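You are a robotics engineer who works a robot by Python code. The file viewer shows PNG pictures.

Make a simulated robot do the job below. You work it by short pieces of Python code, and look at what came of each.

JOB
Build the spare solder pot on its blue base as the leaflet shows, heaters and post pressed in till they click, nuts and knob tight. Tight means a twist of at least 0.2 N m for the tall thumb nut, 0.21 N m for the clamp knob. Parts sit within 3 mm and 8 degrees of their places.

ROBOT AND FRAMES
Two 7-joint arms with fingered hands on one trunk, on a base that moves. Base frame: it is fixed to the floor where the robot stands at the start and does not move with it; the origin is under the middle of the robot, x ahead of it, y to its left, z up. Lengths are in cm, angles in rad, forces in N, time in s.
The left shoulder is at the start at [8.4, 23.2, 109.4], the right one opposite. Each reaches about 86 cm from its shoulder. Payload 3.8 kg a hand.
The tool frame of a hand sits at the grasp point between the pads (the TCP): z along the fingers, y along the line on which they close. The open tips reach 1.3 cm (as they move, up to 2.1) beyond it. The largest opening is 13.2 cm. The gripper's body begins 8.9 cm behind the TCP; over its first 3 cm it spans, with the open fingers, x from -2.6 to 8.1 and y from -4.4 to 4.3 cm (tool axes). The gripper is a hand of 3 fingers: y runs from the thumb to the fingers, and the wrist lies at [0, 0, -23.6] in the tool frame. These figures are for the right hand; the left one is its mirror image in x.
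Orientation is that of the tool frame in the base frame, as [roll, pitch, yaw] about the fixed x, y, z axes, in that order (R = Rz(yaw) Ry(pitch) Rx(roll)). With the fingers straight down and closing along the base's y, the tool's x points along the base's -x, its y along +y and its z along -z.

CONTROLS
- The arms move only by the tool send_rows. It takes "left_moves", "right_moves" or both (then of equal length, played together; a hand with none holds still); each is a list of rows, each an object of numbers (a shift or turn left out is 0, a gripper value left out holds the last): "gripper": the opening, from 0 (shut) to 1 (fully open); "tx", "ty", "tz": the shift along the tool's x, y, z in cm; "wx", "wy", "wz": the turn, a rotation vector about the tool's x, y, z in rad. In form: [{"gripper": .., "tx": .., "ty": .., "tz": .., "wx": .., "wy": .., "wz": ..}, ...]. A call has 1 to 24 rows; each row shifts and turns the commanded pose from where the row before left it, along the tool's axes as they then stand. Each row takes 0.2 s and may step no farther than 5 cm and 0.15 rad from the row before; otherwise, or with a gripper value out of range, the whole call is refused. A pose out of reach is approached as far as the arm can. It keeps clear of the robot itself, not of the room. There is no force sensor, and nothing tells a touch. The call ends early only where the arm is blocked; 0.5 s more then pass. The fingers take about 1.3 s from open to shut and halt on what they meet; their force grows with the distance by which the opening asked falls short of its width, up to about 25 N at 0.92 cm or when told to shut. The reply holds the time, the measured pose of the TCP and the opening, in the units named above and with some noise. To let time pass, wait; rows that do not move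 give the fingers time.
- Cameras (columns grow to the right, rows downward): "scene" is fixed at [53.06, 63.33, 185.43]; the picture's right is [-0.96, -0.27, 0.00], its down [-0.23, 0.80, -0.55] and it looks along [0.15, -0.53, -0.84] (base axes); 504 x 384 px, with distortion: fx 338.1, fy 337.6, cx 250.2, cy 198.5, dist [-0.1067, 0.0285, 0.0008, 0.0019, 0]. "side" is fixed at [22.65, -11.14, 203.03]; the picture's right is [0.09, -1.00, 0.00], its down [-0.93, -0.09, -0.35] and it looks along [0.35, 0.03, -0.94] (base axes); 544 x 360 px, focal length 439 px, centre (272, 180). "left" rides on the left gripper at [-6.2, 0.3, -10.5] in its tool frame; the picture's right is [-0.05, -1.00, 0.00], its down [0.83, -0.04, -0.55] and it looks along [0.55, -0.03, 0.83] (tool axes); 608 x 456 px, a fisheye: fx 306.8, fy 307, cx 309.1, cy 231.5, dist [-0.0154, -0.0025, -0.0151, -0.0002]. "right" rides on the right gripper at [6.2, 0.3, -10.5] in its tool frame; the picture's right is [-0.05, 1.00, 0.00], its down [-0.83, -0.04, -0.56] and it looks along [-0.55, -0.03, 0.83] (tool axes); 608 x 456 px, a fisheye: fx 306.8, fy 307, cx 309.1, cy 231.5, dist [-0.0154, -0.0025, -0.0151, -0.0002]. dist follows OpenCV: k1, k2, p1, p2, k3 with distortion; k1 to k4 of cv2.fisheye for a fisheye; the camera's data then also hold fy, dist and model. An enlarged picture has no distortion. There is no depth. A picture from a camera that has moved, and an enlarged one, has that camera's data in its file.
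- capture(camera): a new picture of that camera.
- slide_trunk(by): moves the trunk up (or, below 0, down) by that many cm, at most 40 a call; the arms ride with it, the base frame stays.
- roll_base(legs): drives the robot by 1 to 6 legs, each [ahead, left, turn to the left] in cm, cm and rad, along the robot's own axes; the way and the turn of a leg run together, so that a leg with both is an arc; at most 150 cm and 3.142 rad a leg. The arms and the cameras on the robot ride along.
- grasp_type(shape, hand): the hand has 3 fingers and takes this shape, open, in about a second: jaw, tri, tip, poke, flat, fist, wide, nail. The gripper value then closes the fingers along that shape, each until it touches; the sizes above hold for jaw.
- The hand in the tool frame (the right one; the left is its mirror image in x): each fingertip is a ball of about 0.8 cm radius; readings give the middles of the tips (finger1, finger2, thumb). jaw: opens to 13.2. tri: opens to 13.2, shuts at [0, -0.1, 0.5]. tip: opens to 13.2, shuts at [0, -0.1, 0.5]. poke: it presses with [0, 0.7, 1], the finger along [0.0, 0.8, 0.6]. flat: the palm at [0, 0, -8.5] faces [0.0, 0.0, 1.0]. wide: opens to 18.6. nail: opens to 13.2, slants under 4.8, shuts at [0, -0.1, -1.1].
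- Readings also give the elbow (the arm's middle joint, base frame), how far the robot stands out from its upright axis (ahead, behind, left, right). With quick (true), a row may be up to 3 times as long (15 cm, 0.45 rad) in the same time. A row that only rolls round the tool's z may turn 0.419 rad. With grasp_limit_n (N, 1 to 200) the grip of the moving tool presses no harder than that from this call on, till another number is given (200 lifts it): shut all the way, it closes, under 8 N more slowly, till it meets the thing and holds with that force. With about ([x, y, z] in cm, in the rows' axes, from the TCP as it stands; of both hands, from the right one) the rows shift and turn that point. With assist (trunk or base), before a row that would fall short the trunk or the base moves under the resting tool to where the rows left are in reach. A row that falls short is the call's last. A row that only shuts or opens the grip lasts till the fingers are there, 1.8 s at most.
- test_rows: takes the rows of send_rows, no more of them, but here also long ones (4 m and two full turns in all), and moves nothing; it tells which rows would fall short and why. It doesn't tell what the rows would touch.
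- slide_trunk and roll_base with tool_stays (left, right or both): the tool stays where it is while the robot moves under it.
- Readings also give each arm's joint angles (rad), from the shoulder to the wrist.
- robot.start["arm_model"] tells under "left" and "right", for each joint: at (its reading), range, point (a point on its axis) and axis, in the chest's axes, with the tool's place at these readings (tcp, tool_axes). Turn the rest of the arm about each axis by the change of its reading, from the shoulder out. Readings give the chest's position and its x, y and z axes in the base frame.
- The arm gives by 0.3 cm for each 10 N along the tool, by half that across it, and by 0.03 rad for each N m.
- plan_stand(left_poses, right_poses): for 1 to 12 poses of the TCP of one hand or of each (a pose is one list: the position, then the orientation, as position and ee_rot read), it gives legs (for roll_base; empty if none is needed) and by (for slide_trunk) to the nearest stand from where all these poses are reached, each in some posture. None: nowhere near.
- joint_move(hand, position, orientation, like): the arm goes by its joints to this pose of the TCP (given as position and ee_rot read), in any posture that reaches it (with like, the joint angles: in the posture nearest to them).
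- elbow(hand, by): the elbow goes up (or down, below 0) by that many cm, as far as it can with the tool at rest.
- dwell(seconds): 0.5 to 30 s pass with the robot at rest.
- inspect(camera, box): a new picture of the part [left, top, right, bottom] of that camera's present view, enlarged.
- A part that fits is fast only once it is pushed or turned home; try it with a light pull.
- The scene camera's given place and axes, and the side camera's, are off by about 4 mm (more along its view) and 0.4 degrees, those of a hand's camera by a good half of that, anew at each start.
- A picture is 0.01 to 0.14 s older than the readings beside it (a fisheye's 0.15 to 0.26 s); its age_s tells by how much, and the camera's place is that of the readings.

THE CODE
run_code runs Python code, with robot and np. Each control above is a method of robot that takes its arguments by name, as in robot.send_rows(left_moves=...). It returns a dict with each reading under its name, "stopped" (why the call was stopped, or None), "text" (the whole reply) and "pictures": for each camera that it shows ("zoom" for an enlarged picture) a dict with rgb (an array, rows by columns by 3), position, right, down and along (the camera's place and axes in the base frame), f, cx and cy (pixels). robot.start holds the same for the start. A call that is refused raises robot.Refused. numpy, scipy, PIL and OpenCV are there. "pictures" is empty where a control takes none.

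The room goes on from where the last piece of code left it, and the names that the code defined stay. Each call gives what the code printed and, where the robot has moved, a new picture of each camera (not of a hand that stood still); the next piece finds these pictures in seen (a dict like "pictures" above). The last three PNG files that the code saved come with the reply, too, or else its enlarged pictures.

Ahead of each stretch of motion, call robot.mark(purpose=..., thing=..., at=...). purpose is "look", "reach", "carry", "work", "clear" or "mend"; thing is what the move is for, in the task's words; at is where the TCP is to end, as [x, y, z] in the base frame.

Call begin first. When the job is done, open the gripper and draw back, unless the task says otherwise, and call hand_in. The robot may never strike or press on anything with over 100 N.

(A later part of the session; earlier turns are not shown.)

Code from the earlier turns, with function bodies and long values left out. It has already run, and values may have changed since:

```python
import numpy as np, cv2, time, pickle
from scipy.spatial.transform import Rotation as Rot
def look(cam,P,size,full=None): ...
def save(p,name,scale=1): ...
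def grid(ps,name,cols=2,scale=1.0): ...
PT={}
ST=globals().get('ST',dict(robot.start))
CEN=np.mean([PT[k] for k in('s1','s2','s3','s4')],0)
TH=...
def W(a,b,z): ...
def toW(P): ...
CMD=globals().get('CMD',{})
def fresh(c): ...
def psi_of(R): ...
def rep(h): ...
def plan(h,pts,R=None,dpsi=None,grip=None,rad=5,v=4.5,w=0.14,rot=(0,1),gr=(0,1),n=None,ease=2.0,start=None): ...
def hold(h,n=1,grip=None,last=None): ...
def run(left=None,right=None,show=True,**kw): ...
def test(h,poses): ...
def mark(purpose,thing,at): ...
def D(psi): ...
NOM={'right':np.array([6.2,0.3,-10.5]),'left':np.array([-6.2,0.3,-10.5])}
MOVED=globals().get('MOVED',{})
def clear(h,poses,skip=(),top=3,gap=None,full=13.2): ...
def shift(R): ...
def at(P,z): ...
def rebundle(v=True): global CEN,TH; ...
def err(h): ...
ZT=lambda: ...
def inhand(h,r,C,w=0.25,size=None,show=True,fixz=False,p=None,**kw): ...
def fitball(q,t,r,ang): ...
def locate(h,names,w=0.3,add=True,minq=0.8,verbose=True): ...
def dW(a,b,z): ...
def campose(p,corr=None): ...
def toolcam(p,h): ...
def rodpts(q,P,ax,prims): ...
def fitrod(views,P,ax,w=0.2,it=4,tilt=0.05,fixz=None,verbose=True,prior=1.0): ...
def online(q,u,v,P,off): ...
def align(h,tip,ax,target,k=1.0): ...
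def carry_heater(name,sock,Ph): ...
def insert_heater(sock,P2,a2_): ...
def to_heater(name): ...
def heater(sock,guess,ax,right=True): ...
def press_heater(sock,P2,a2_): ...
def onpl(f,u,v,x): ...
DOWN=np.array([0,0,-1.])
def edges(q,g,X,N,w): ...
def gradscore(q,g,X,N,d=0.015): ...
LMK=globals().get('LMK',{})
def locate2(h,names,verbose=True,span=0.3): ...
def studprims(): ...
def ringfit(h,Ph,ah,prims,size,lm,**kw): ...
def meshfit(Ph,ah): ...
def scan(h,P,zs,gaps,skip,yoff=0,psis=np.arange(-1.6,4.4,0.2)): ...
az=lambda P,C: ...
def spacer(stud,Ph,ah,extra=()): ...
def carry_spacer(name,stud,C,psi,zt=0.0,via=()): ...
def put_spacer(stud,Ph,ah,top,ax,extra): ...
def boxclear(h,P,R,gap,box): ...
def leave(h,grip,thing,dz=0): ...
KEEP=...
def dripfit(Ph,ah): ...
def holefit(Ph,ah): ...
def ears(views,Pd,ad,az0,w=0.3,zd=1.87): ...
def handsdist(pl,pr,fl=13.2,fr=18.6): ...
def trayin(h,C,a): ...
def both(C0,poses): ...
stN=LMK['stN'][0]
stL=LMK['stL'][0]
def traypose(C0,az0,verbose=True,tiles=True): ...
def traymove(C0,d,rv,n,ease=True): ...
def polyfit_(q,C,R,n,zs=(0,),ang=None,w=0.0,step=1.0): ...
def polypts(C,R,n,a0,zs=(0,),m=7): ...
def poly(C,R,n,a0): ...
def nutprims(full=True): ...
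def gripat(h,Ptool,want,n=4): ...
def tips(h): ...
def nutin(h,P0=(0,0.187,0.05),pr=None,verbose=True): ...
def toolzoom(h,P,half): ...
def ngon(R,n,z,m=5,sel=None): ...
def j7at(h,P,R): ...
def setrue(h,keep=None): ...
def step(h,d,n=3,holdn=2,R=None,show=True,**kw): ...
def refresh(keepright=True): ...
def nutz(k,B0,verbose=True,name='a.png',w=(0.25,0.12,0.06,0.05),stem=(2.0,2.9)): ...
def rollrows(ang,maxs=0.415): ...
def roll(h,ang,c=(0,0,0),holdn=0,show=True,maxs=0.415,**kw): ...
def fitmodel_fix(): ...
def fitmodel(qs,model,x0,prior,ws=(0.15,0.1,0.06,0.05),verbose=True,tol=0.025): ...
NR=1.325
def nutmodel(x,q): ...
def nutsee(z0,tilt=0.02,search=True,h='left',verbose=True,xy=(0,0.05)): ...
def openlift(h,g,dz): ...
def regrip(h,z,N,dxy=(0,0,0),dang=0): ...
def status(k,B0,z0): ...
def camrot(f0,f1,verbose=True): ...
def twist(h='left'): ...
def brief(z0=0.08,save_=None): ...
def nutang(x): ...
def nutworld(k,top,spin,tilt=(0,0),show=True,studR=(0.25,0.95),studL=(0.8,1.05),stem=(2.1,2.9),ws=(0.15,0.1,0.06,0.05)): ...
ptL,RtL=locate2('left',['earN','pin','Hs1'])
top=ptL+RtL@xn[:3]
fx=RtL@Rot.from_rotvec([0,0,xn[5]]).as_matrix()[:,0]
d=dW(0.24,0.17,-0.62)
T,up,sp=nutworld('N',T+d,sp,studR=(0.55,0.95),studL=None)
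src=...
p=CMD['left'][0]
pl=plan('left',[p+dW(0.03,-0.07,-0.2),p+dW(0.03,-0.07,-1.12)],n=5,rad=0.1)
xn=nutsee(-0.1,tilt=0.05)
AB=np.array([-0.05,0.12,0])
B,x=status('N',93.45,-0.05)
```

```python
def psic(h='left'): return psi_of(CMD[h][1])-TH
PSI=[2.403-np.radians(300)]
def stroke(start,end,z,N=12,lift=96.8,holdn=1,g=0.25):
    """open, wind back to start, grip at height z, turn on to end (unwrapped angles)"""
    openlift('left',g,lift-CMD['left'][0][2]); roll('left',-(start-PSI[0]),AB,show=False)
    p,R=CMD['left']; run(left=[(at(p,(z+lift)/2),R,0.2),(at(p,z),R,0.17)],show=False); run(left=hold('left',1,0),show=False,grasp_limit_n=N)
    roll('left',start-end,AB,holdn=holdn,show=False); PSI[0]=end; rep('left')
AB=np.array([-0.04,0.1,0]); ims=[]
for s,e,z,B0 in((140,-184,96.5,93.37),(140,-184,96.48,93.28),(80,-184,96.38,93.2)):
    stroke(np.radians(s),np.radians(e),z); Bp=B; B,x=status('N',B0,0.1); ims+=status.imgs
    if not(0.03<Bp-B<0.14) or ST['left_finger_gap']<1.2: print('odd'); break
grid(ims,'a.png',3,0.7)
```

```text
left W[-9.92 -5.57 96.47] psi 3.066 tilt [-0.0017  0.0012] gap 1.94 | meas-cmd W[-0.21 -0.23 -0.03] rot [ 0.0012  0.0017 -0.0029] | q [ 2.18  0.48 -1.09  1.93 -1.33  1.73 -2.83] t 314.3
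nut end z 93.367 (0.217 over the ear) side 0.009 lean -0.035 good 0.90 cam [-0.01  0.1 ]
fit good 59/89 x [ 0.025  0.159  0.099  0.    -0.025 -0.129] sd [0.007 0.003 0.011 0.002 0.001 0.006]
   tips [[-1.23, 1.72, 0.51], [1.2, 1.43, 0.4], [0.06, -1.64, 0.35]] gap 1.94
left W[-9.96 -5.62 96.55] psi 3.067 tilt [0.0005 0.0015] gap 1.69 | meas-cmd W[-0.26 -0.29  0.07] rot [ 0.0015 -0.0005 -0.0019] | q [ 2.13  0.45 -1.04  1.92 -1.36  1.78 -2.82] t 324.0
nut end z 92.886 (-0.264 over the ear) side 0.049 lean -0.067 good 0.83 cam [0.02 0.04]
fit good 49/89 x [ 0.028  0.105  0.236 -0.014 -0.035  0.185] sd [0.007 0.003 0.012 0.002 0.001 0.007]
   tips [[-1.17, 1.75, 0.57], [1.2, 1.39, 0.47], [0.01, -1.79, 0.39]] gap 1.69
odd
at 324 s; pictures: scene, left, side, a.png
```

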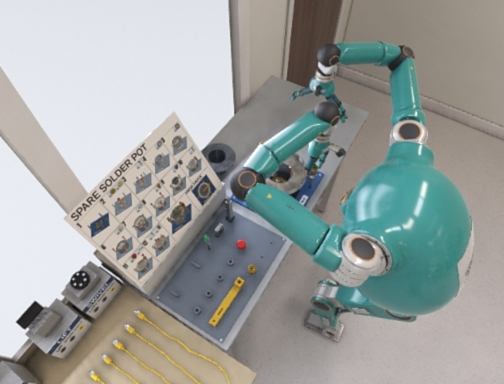

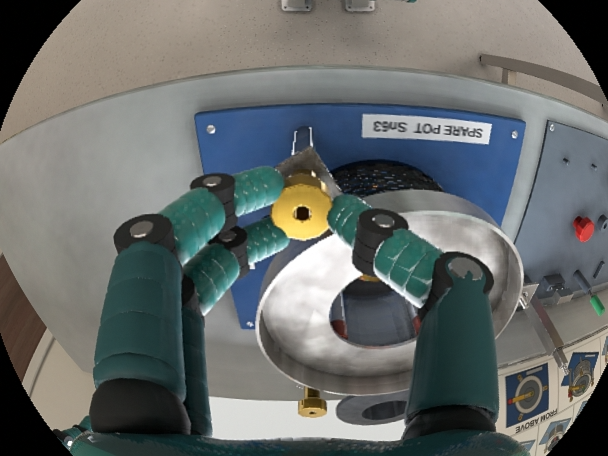

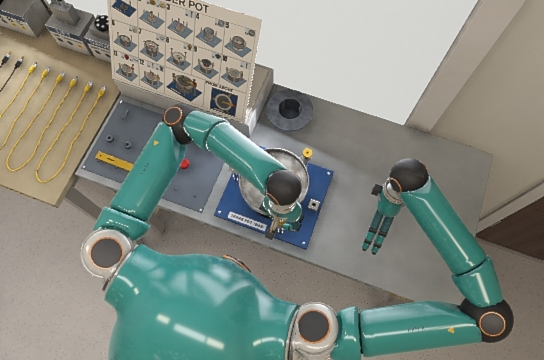

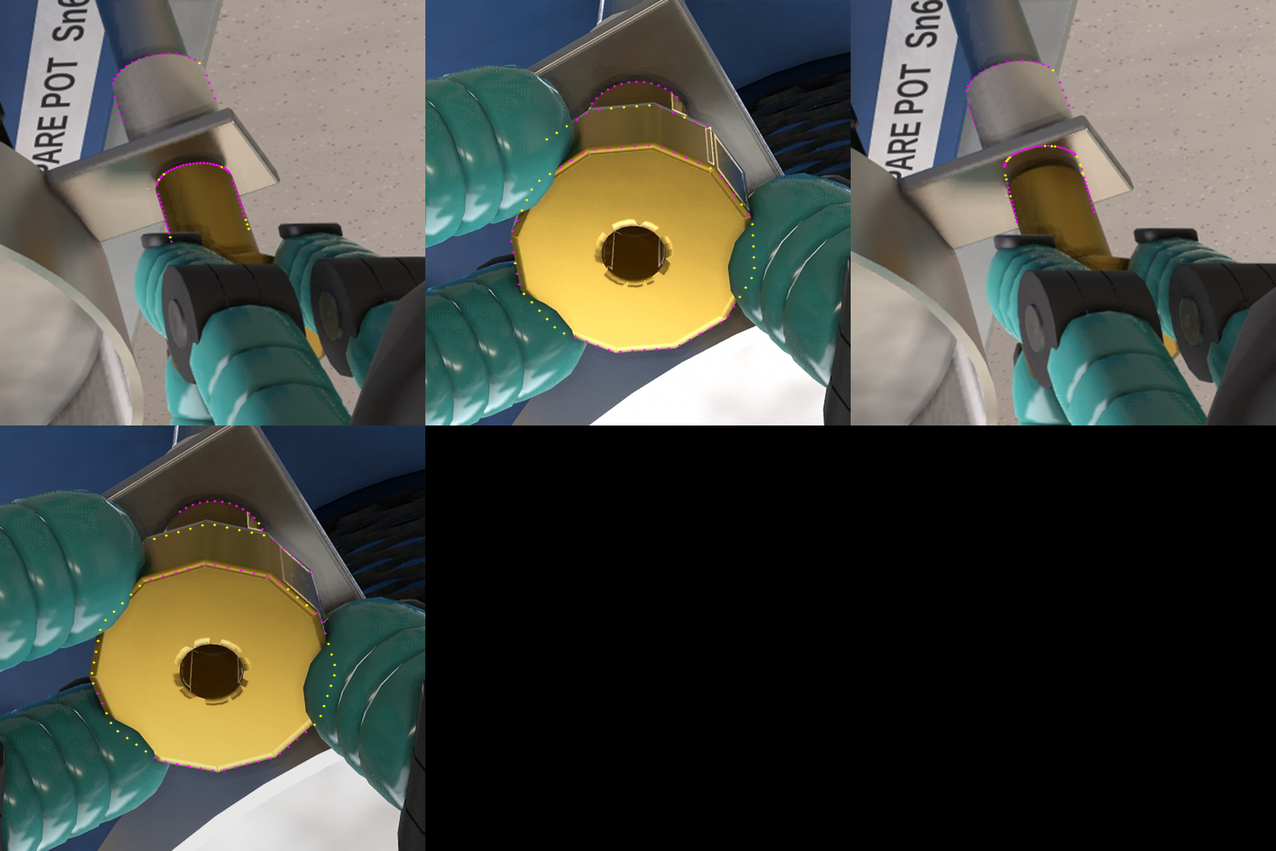

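```python
def nutz(k,B0,verbose=True,name='a.png',stem=(2.3,2.9),span=0.1):
    S=LMK['st'+k][0]; q=look('right',at(S,B0+0.2),5.5); o=campose(q)[0]; v=S-o; v[2]=0; v/=np.linalg.norm(v); e=np.array([-v[1],v[0],0])
    def model(x,q):
        B=at(S,B0)+e*x[0]+[0,0,x[1]]
        X,N=rodpts(q,B+[0,0,2.98],DOWN,[('line',0.69,stem[0],stem[1],8),('circ',0.69,2.98,-75,75,30)])
        X2,N2=rodpts(q,at(S,92.85),DOWN,[('line',0.9,1.0,1.5,4),('circ',0.9,1.6,-70,70,16)])
        return np.vstack([X,X2])-e*x[2]-[0,0,x[3]],np.vstack([N,N2])
    x=fitmodel([q],model,[0,0,0,0],[.3,.3,.1,.1],ws=(span*1.3,0.06,0.05),verbose=False)
    if verbose: print('nut end z %.3f (%.3f over the ear) side %.3f good %.2f cam %s'%(B0+x[1],B0+x[1]-93.15,x[0],fitmodel.good,x[2:].round(2)))
    if name: save(fitmodel.imgs[0],name,1.2)
    nutz.q=q; return B0+x[1]
B=nutz('N',93.28,name=None); ims=[]
for s,e,z,B0 in((80,-184,96.38,93.2),(80,-184,96.34,93.13)):
    stroke(np.radians(s),np.radians(e),z); Bp=B; B,x=status('N',B0,0.15); ims+=status.imgs
    if not(0.02<Bp-B<0.14) or ST['left_finger_gap']<1.2: print('odd'); break
grid(ims,'a.png',2,0.8)
```

```text
nut end z 93.286 (0.136 over the ear) side 0.003 good 0.97 cam [0.02 0.04]
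left W[-9.98 -5.64 96.42] psi 3.066 tilt [-0.0072 -0.0023] gap 1.86 | meas-cmd W[-0.27 -0.3   0.04] rot [-0.0023  0.0072 -0.0029] | q [ 2.13  0.45 -1.04  1.93 -1.36  1.78 -2.82] t 332.5
nut end z 93.216 (0.066 over the ear) side -0.005 good 0.91 cam [0.02 0.01]
fit good 57/89 x [ 0.068  0.118  0.16  -0.003 -0.009  0.08 ] sd [0.008 0.003 0.012 0.002 0.002 0.007]
   tips [[-1.17, 1.52, 0.44], [1.12, 1.67, 0.5], [0.07, -1.77, 0.2]] gap 1.86
left W[-10.02  -5.54  96.37] psi 3.066 tilt [ 0.0028 -0.007 ] gap 2.05 | meas-cmd W[-0.31 -0.21  0.03] rot [-0.007  -0.0028 -0.0029] | q [ 2.15  0.46 -1.06  1.94 -1.35  1.76 -2.81] t 340.8
nut end z 93.189 (0.039 over the ear) side -0.001 good 0.89 cam [0.03 0.05]
fit good 54/89 x [ 0.067  0.128  0.221  0.009 -0.021 -0.016] sd [0.007 0.003 0.012 0.003 0.002 0.006]
   tips [[-1.19, 1.58, 0.44], [1.15, 1.62, 0.57], [-0.01, -1.7, 0.35]] gap 2.05
at 341 s; pictures: scene, left, side, a.png
```

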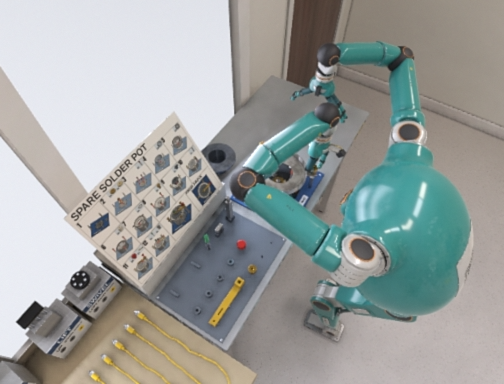

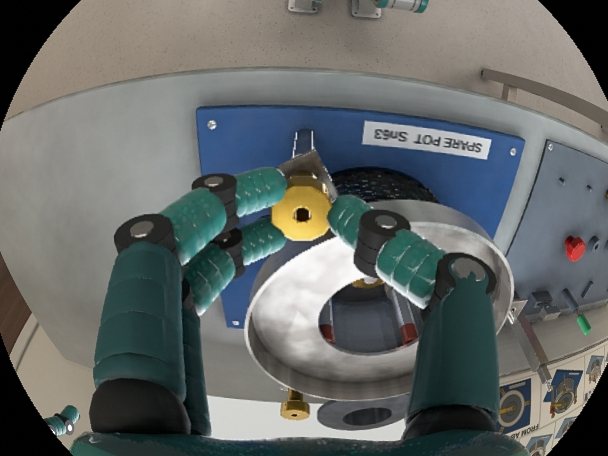

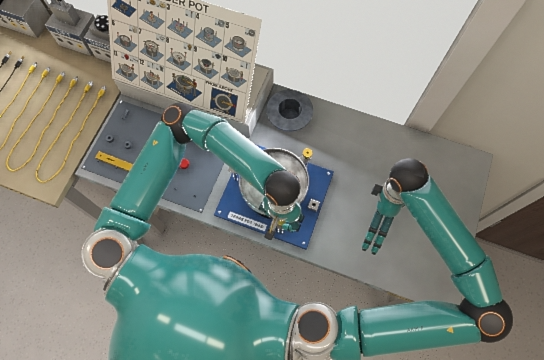

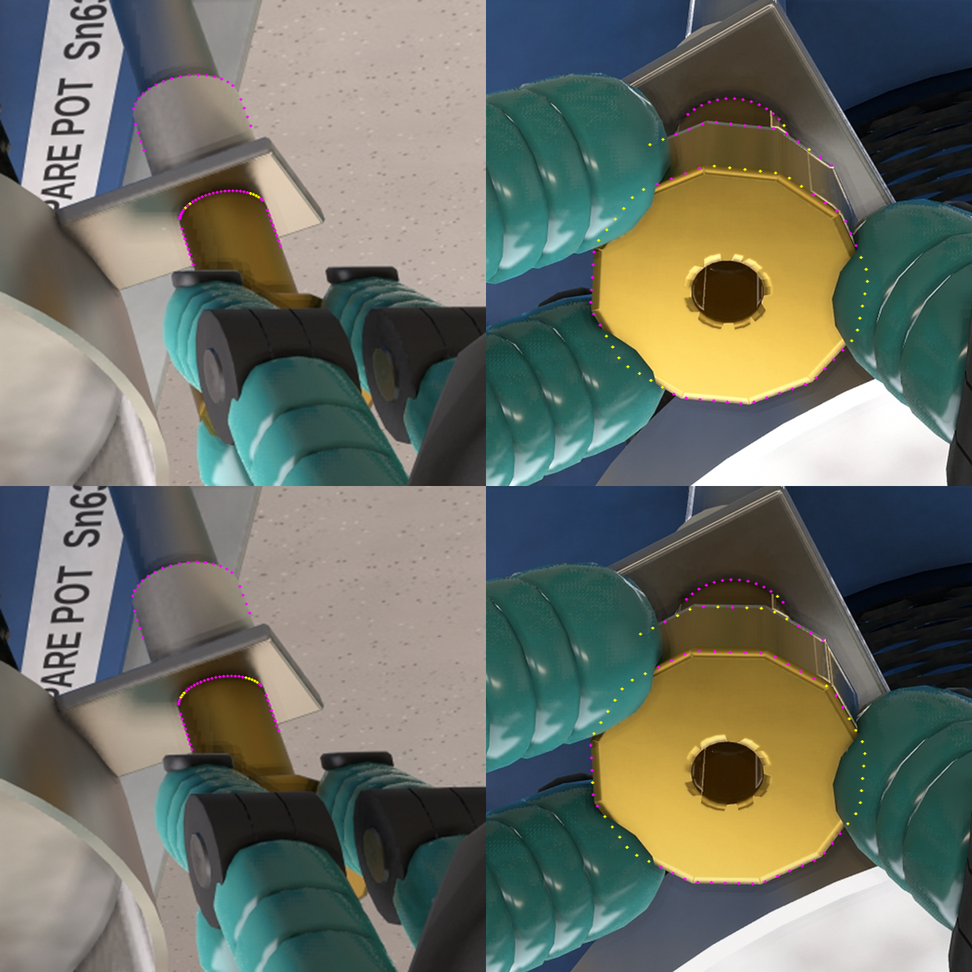

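```python
def deepgrip(start,z,lift=96.75):
    openlift('left',0.25,lift-CMD['left'][0][2]); roll('left',-(start-PSI[0]),AB,show=False,holdn=1); PSI[0]=start
    x=nutsee(lift-96.12,xy=(0,0.1)); R=CMD['left'][1]; zz=lift+DZ-96.12
    o=NOM['left']; xs=o+(x[:3]-o)*(zz-o[2])/(x[2]-o[2]); d=R@(xs-[0,0.1,0]); d[2]=0; print('   off',(toW(CEN+d)).round(2)[:2],'nut in tool',xs.round(2))
    p=CMD['left'][0]+d*0.8; run(left=[(at(p,(z+lift)/2),R,0.21),(at(p,z),R,0.2),(at(p,z),R,0.19)],show=False); run(left=hold('left',1,0),show=False,grasp_limit_n=25)
    return brief(-0.15)
def tw(a,side=0.0,holdn=2):
    p,R=CMD['left']; n=int(np.ceil(a/0.14)); ps=[]
    for i in range(1,n+1):
        R2=R@Rot.from_rotvec([0,0,a*i/n]).as_matrix(); ps.append((p+R@AB-R2@AB-side*i/n*R2[:,0],R2,0))
    run(left=ps+[ps[-1]]*holdn,show=False); PSI[0]-=a; return brief(-0.15)
def dspin(x,x0): return (x[5]-x0[5]+np.pi/12)%(np.pi/6)-np.pi/12
DZ=0.02
x0=deepgrip(np.radians(-135),95.97); ims=[nutsee.img]; xp=x0
for i in range(4):
    x=tw(0.2,0.02); ims.append(nutsee.img); s=dspin(x,xp); xp=x; print('      slip %.3f'%s)
    if s<-0.07: break
grid(ims[-4:],'a.png',2,0.8)
```

```text
fit good 70/89 x [-0.058 -0.031  0.706  0.017 -0.022 -0.22 ] sd [0.006 0.002 0.011 0.002 0.002 0.006]
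   off [-0.15  0.03] nut in tool [-0.09 -0.03  0.65]
   psi -2.36 lag -0.0001 spin -0.243 at [ 0.06  0.07 -0.03] tips [[-1.24, 1.55, 0.5], [1.19, 1.4, 0.48], [0.01, -1.63, 0.43]] q7 -1.970
   psi -2.56 lag 0.0019 spin -0.271 at [ 0.05  0.17 -0.14] tips [[-1.24, 1.55, 0.5], [1.15, 1.36, 0.38], [-0.01, -1.62, 0.44]] q7 -2.164
      slip -0.029
   psi -2.76 lag 0.0039 spin -0.215 at [ 0.08  0.1  -0.08] tips [[-1.24, 1.55, 0.5], [1.15, 1.36, 0.38], [-0.01, -1.62, 0.44]] q7 -2.360
      slip 0.056
   psi -2.96 lag 0.0059 spin -0.212 at [ 0.1   0.1  -0.06] tips [[-1.24, 1.55, 0.5], [1.15, 1.36, 0.38], [-0.01, -1.62, 0.44]] q7 -2.552
      slip 0.003
   psi 3.12 lag 0.0099 spin 0.258 at [ 0.12  0.1  -0.04] tips [[-1.24, 1.55, 0.5], [1.15, 1.36, 0.38], [-0.01, -1.62, 0.44]] q7 -2.745
      slip -0.054
at 349 s; pictures: scene, left, side, a.png
```

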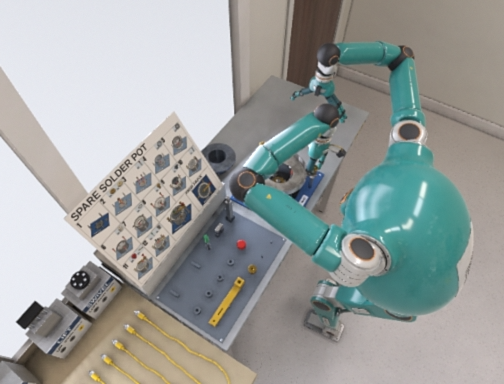

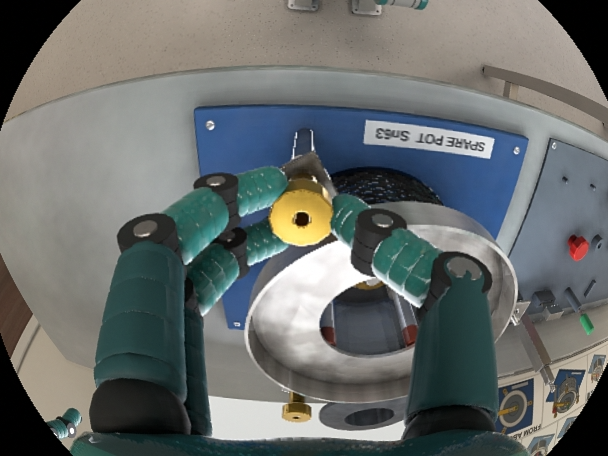

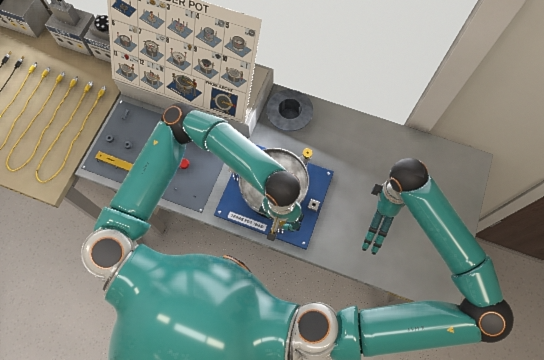

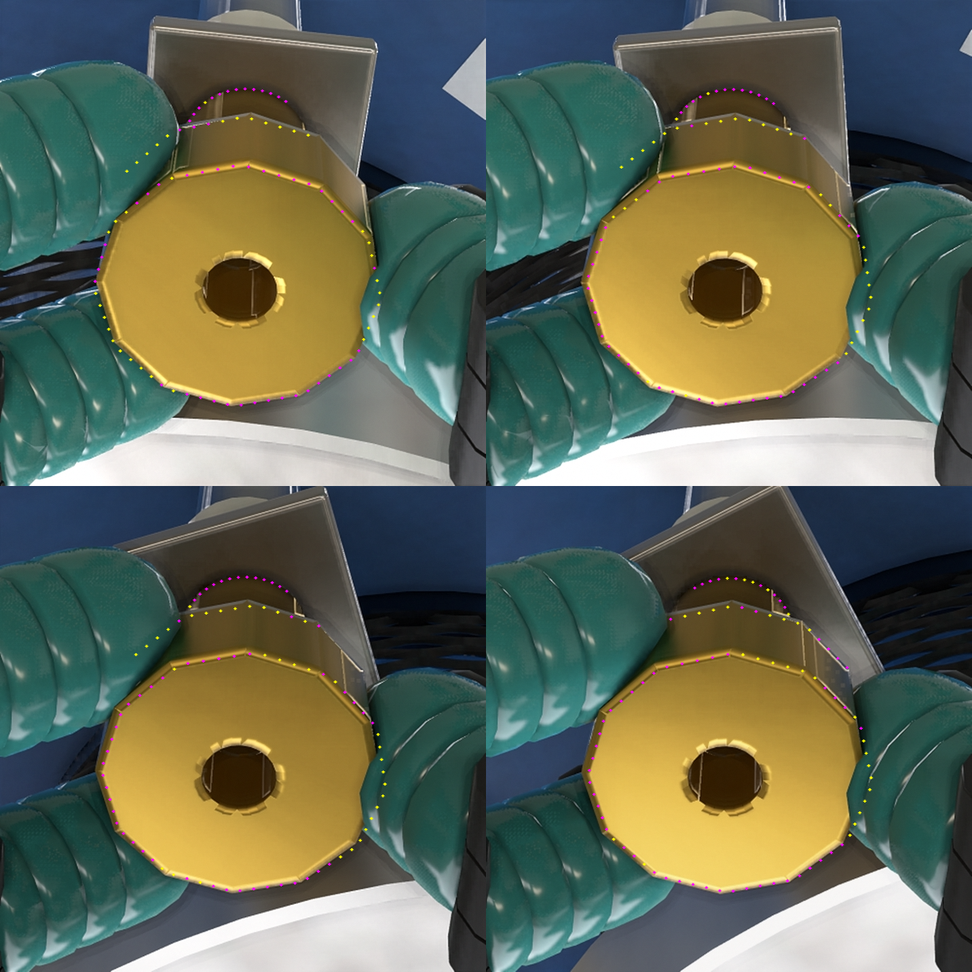

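```python
def nutspin(q0,q1):
    """turn of the nut's top face between two tool-frame zooms (about the tool's z), by its chamfer marks"""
    pass
x=tw(0.13,0.03,holdn=3); ims=[nutsee.img]; print('      slip %.3f'%dspin(x,xp))
f0=fresh('left'); t0=twist()
p,R=CMD['left']; mark('clear','tall thumb nut',p+[0,0,3])
run(left=hold('left',1,0.22)+hold('left',1,0.22),show=False); f1=fresh('left'); print('lag',round(t0,4),'->',round(twist(),4)); camrot(f0,f1)
x=brief(-0.15); ims.append(nutsee.img); refresh(); nutz('N',93.13,name=None); grid(ims+[fitmodel.imgs[0]],'a.png',3,0.8)
```

```text
psi 2.99 lag 0.0079 spin -0.257 at [ 0.01  0.13 -0.2 ] tips [[-1.24, 1.55, 0.5], [1.15, 1.36, 0.38], [-0.01, -1.62, 0.44]] q7 -2.873
      slip 0.009
lag 0.0079 -> 0.0009
camrot n 148 turn [ 0.0006  0.0023 -0.005 ] sd 0.0002 shift [-0.16  0.02  0.06]
   psi 2.99 lag 0.0009 spin -0.261 at [ 0.22  0.07 -0.17] tips [[-1.16, 2.23, 0.47], [1.25, 2.33, 0.47], [0.08, -2.32, 0.5]] q7 -2.876
nut end z 93.131 (-0.019 over the ear) side 0.007 good 0.90 cam [0.01 0.02]
at 351 s; pictures: scene, left, side, a.png
```

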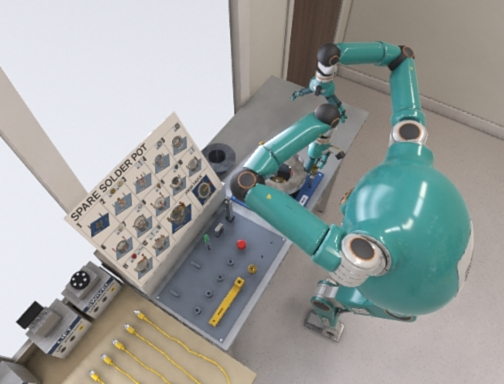

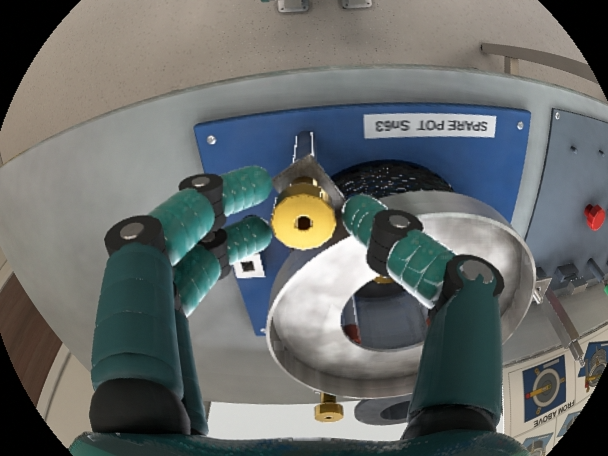

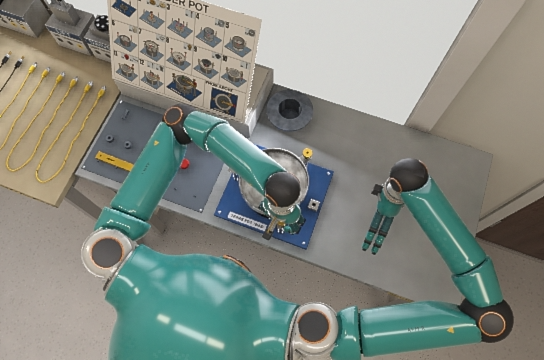

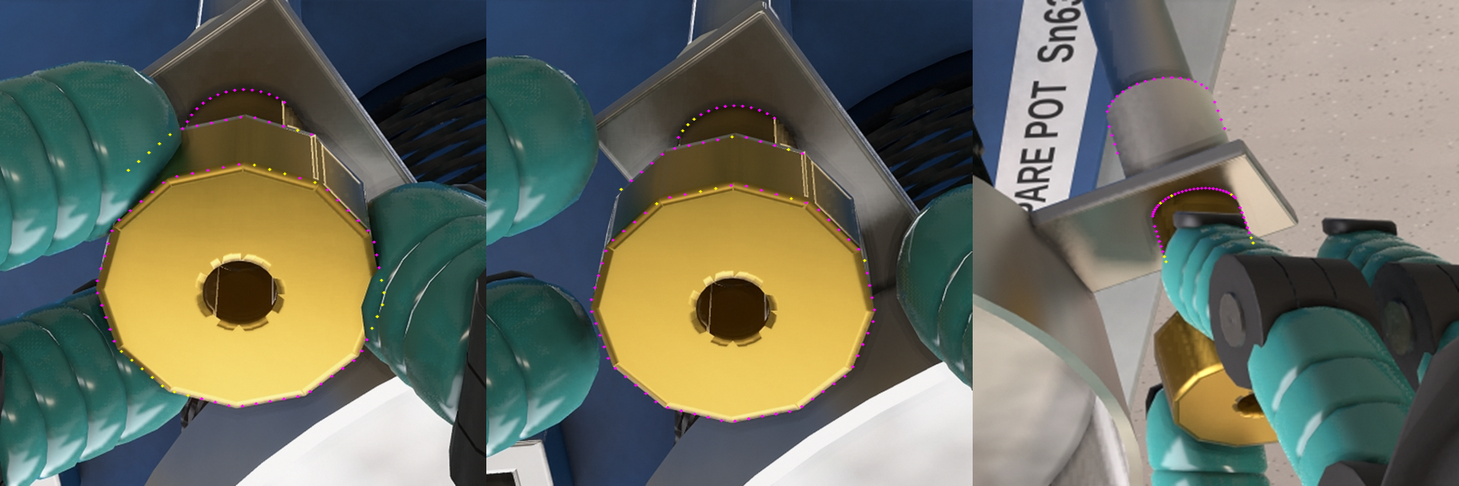

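```python
mark('work','tall thumb nut',CMD['left'][0])
def deepgrip(start,z,lift=96.75):
    openlift('left',0.25,lift-CMD['left'][0][2]); roll('left',-(start-PSI[0]),AB,show=False,holdn=1); PSI[0]=start
    x=nutsee(lift-96.12,xy=(0,0.1)); R=CMD['left'][1]; zz=lift+DZ-96.12
    o=NOM['left']; xs=o+(x[:3]-o)*(zz-o[2])/(x[2]-o[2]); d=R@(xs-[0,0.1,0]); d[2]=0; print('   off',(toW(CEN+d)).round(2)[:2],'nut in tool',xs.round(2))
    p=CMD['left'][0]+d*0.8; run(left=[(at(p,(z+lift)/2),R,0.21),(at(p,z),R,0.2),(at(p,z),R,0.19)],show=False); run(left=hold('left',1,0),show=False,grasp_limit_n=25)
    return brief(-0.15)
x0=deepgrip(PSI[0]+0.785,95.95,lift=96.4); ims=[nutsee.img]; xp=x0
for i in range(4):
    x=tw(0.18,0.05); ims.append(nutsee.img); s=dspin(x,xp); xp=x; print('      slip %.3f'%s)
    if s<-0.08: break
grid(ims[-4:],'a.png',2,0.8)
```

```text
fit good 78/89 x [ 0.096  0.172  0.328  0.014 -0.019 -0.066] sd [0.006 0.002 0.01  0.002 0.002 0.006]
   off [ 0.11 -0.01] nut in tool [0.08 0.17 0.3 ]
   psi -2.50 lag 0.0039 spin -0.024 at [ 0.06  0.02 -0.15] tips [[-1.22, 1.44, 0.55], [1.17, 1.52, 0.46], [0.02, -1.69, 0.48]] q7 -2.105
   psi -2.68 lag 0.0099 spin -0.093 at [ 0.12  0.13 -0.18] tips [[-1.22, 1.44, 0.55], [1.21, 1.38, 0.46], [-0.08, -1.56, 0.28]] q7 -2.276
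      slip -0.069
   psi -2.86 lag 0.0069 spin -0.065 at [ 0.16  0.1  -0.11] tips [[-1.22, 1.44, 0.55], [1.15, 1.54, 0.4], [-0.08, -1.56, 0.28]] q7 -2.456
      slip 0.028
   psi -3.04 lag 0.0149 spin -0.121 at [ 0.16  0.1  -0.05] tips [[-1.18, 1.66, 0.5], [1.15, 1.37, 0.33], [0.02, -1.63, 0.39]] q7 -2.627
      slip -0.055
   psi 3.06 lag 0.0119 spin 0.201 at [-0.06  0.05 -0.03] tips [[-1.16, 1.7, 0.51], [1.13, 1.19, 0.38], [0.0, -1.59, 0.44]] q7 -2.808
      slip -0.202
at 358 s; pictures: scene, left, side, a.png
```

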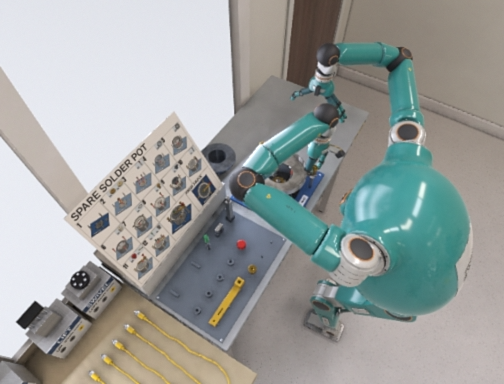

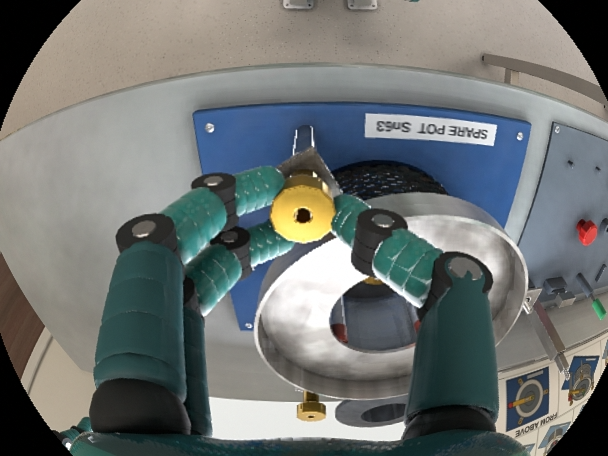

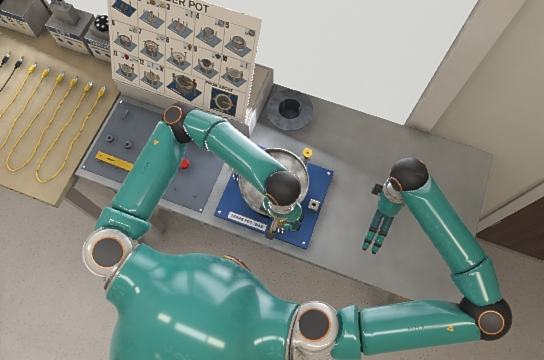

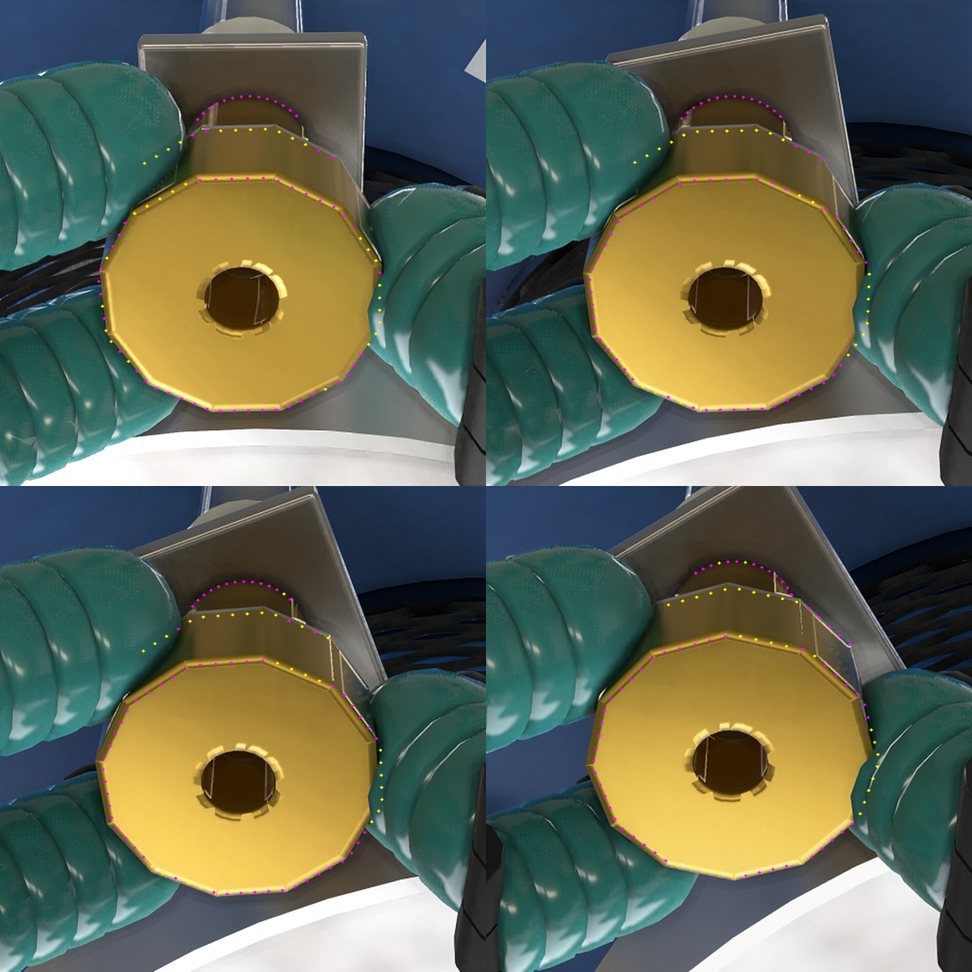

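```python
f0=fresh('left'); t0=twist()
p,R=CMD['left']; mark('clear','tall thumb nut',p+[0,0,3])
run(left=hold('left',1,0.24),show=False); f1=fresh('left'); print('lag',round(t0,4),'->',round(twist(),4)); camrot(f0,f1)
MOVED['nutN']=(-9.96,-5.75,1.33,96.1)
p0=CMD['left'][0]; print(PSI, ST['left_joint angles'])
for ps in(-135,-105,-75,-45,-15,15,45):
    Rn=D(np.radians(ps)); print(ps,j7at('left',at(PT['n1'],88),Rn),clear('left',[(at(PT['n1'],87.25),Rn,0.27)],skip=('n1',)))
```

```text
lag 0.0119 -> 0.0019
camrot n 187 turn [ 0.0011  0.0037 -0.0099] sd 0.0002 shift [-0.45  0.13  0.13]
[np.float64(-3.221194490192346)] [2.152, 0.459, -1.063, 1.941, -1.353, 1.758, -2.808]
-135 (array([ 0.73,  1.32,  0.11,  2.44, -1.47,  2.01, -2.82]), 0.0) [('armsq', (2.28, 0)), ('h4', (3.5, 0)), ('knob', (3.8, 0))]
-105 (array([ 0.73,  1.32,  0.11,  2.44, -1.47,  2.01, -2.29]), 0.0) [('armsq', (2.68, 0)), ('h4', (2.99, 0)), ('knob', (3.73, 0))]
-75 (array([ 1.85,  1.91, -1.33,  2.49, -1.37,  1.38, -1.87]), 0.0) [('armsq', (1.24, 0)), ('h4', (3.16, 0)), ('knob', (4.45, 0))]
-45 (array([ 0.73,  1.32,  0.11,  2.44, -1.47,  2.01, -1.25]), 0.0) [('armsq', (0.33, 0)), ('h4', (3.13, 0)), ('h3', (5.61, 0))]
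-15 (array([ 0.73,  1.32,  0.11,  2.44, -1.47,  2.01, -0.72]), 0.0) [('armsq', (0.67, 0)), ('h4', (4.07, 0)), ('h3', (5.49, 0))]
15 (array([ 1.87, -0.38,  1.35,  2.49,  1.52,  2.01, -2.99]), 0.0) [('armsq', (0.31, 0)), ('knob', (4.87, 0)), ('h4', (5.47, 0))]
45 (array([ 1.87, -0.38,  1.35,  2.49,  1.52,  2.01, -2.46]), 0.0) [('armsq', (1.16, 0)), ('knob', (3.95, 0)), ('h4', (4.5, 0))]
at 359 s; pictures: scene, left, side
```

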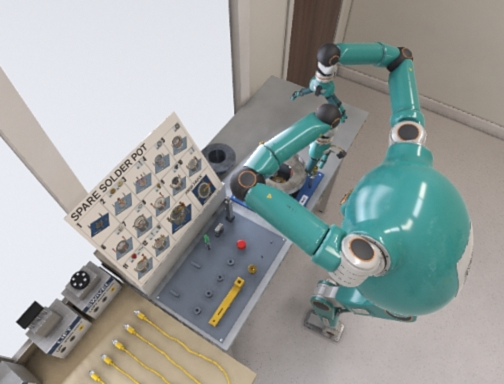

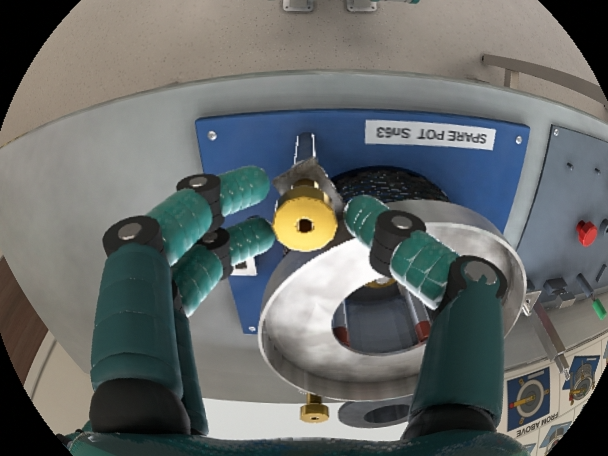

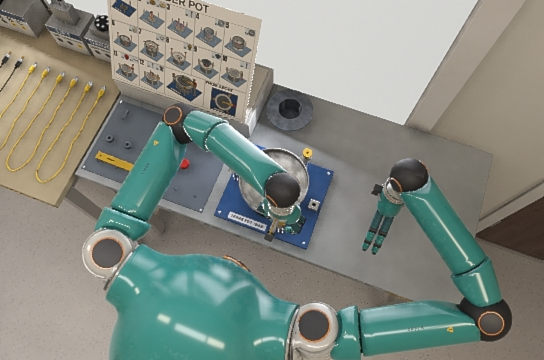

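```python
psi=np.radians(45); Rn=D(psi)
tgt=at(PT['n1'],90.0)-0.05*Rn[:,1]+dW(0.06,0.12,0.12)
pl=plan('left',[at(p0,100.0),at(W(-9,26,0),98.5),tgt+[0,0,3],tgt],R=Rn,dpsi=psi-PSI[0],grip=0.27,rad=[3,5,3],rot=(0.045,0.98),w=0.148)
print(len(pl),clear('left',pl[3:],top=4),[toW(p[0]).round(1).tolist() for p in pl[:4]])
test('left',pl)
```

```text
31 [('n1', (1.91, 27)), ('nutN', (2.35, 0)), ('armsq', (2.76, 27)), ('drip', (3.03, 7))] [[-10.0, -5.4, 96.3], [-10.0, -5.3, 97.5], [-10.0, -4.8, 99.0], [-10.0, -3.5, 99.8]]
left 31 rows: every row is in reach
left fingertips at the last pose, as now bent (base frame): [[63.1, 28.8, 89.6], [61.0, 27.6, 89.6], [64.5, 23.9, 89.7]]
at 359 s; pictures: scene, side
```

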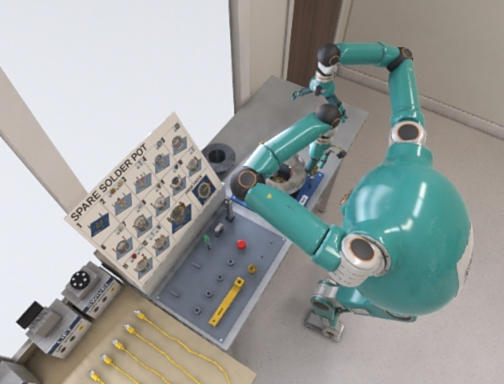

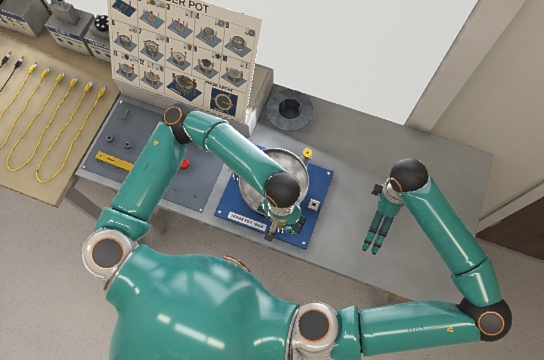

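```python
pl=plan('left',[at(p0,100.5),at(W(-9,26,0),98.5),tgt+[0,0,3],tgt],R=Rn,dpsi=psi-PSI[0],grip=0.27,rad=[3,5,3],rot=(0.05,0.97),n=22)
print(max(np.linalg.norm(Rot.from_matrix(a[1].T@b[1]).as_rotvec()) for a,b in zip(pl,pl[1:])),clear('left',pl[2:],top=3))
mark('reach','tall thumb nut',tgt)
run(left=pl+[pl[-1]]*2,quick=True)
x=nutsee(2.75,xy=(0,0.05)); im=nutsee.img
pt,Rt=locate2('left',['n1']); print('nut in tool',(Rt.T@(PT['n1']-pt)).round(3))
KEEP['arm4']=look('left',W(-7.6,44,85.5),18); KEEP['armsq4']=look('left',PT['armsq'],6); KEEP['skim4']=look('left',W(7.5,26.6,87),8); KEEP['probe4']=look('left',W(7.6,33,89),11); KEEP['knob4']=look('left',PT['knob']-[0,0,.8],5)
grid([im]+[KEEP[k] for k in('arm4','armsq4','skim4','probe4','knob4')],'a.png',3,0.8)
```

```text
0.21791264421683715 [('n1', (1.91, 19)), ('nutN', (2.63, 0)), ('armsq', (2.76, 19))]
left W[-9.06 32.48 90.14] psi 0.788 tilt [-0.0018 -0.0029] gap 3.66 | meas-cmd W[-0.19 -0.31  0.02] rot [-0.0029  0.0018  0.0025] | q [ 1.94  1.92 -1.36  2.49 -1.31  1.42  0.22] t 364.3
fit good 73/89 x [ 0.137 -0.004  3.007 -0.005 -0.024 -0.002] sd [0.006 0.003 0.014 0.002 0.001 0.007]
locate left  n1 42/64 shift [ 0.184  0.142  0.279  0.     0.    -0.   ] true-cmd [-0.027  0.006  0.069]
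nut in tool [ 0.099 -0.008  2.935]
at 364 s; pictures: scene, left, side, a.png
```

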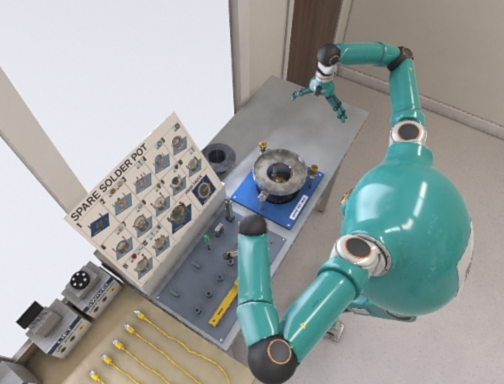

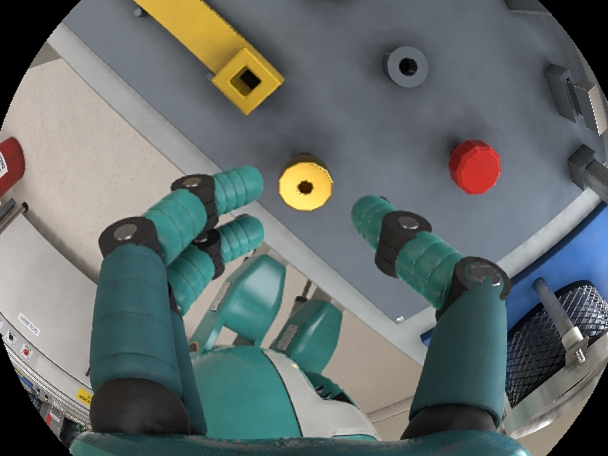

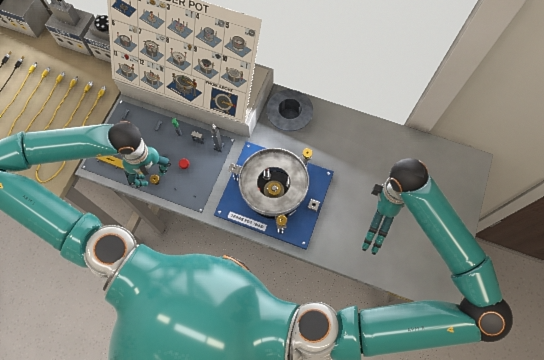

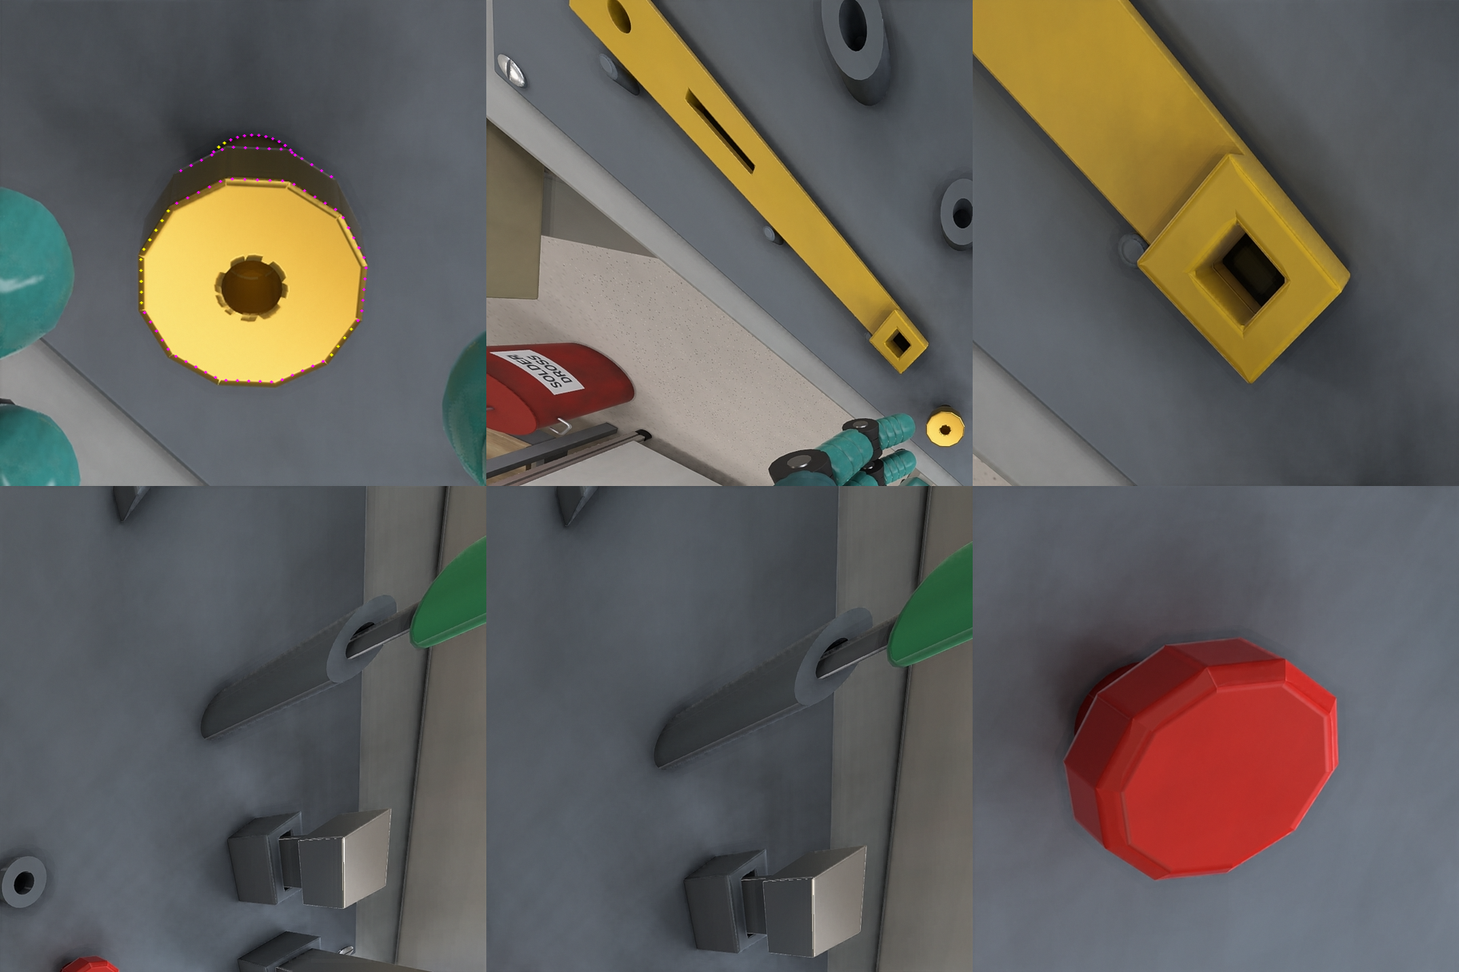

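```python
tg=gripat('left',[0.03,0.0,2.77],[0,0.04,0.0])
pl=plan('left',[tg],n=4); mark('reach','tall thumb nut',tg)
run(left=pl+[pl[-1]],show=False); run(left=hold('left',1,0),grasp_limit_n=12,show=False)
x=nutsee(0.0,tilt=0.08); im0=nutsee.img
assert ST['left_finger_gap']>1.2 and abs(x[3])<0.15
MOVED['n1']=None
p0=CMD['left'][0]; psi=np.radians(165)
tg=at(stL,98.05)+dW(0.12,0.3,0)-0.12*D(psi)[:,1]
pl=plan('left',[at(p0,99.5),at(tg,99.5),tg],R=D(psi),rad=[6,1.5],rot=(0.06,0.97),w=0.148)
print(len(pl),clear('left',pl,gap=2))
mark('carry','tall thumb nut',tg-[0,0,1.6])
run(left=pl+[pl[-1]]*3)
xn=nutsee(0.0,tilt=0.08); im1=nutsee.img
ptL,RtL=locate2('left',['earL','bNL','pin','Hs2']); fresh('right')
grid([im0,im1]+locate2.tiles+[look('right',stL+[0,0,1.5],9),look('scene',stL+[0,0,1.5],10),look('side',stL+[0,0,1.5],10)],'a.png',3,0.8)
```

```text
fit good 75/89 x [ 0.023 -0.048  0.137 -0.025 -0.034 -0.006] sd [0.006 0.002 0.011 0.002 0.001 0.006]
18 [('armsq', (1.38, 0)), ('drip', (1.76, 17)), ('stL', (2.86, 17))]
left W[ 0.01 11.55 98.04] psi 2.881 tilt [ 0.0003 -0.0055] gap 1.86 | meas-cmd W[-0.15 -0.37 -0.01] rot [-0.0055 -0.0003  0.0011] | q [ 2.37  1.12 -1.47  2.02 -1.15  1.51  2.7 ] t 371.2
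fit good 69/89 x [-0.139 -0.024 -0.087  0.001 -0.012 -0.019] sd [0.006 0.002 0.01  0.002 0.002 0.006]
  out of view bNL
locate left  earL 18/44 pin 29/36 Hs2 4/56 shift [ 0.011  0.028 -0.147  0.    -0.     0.   ] true-cmd [-0.116 -0.407 -0.317]
at 371 s; pictures: scene, left, side, a.png
```

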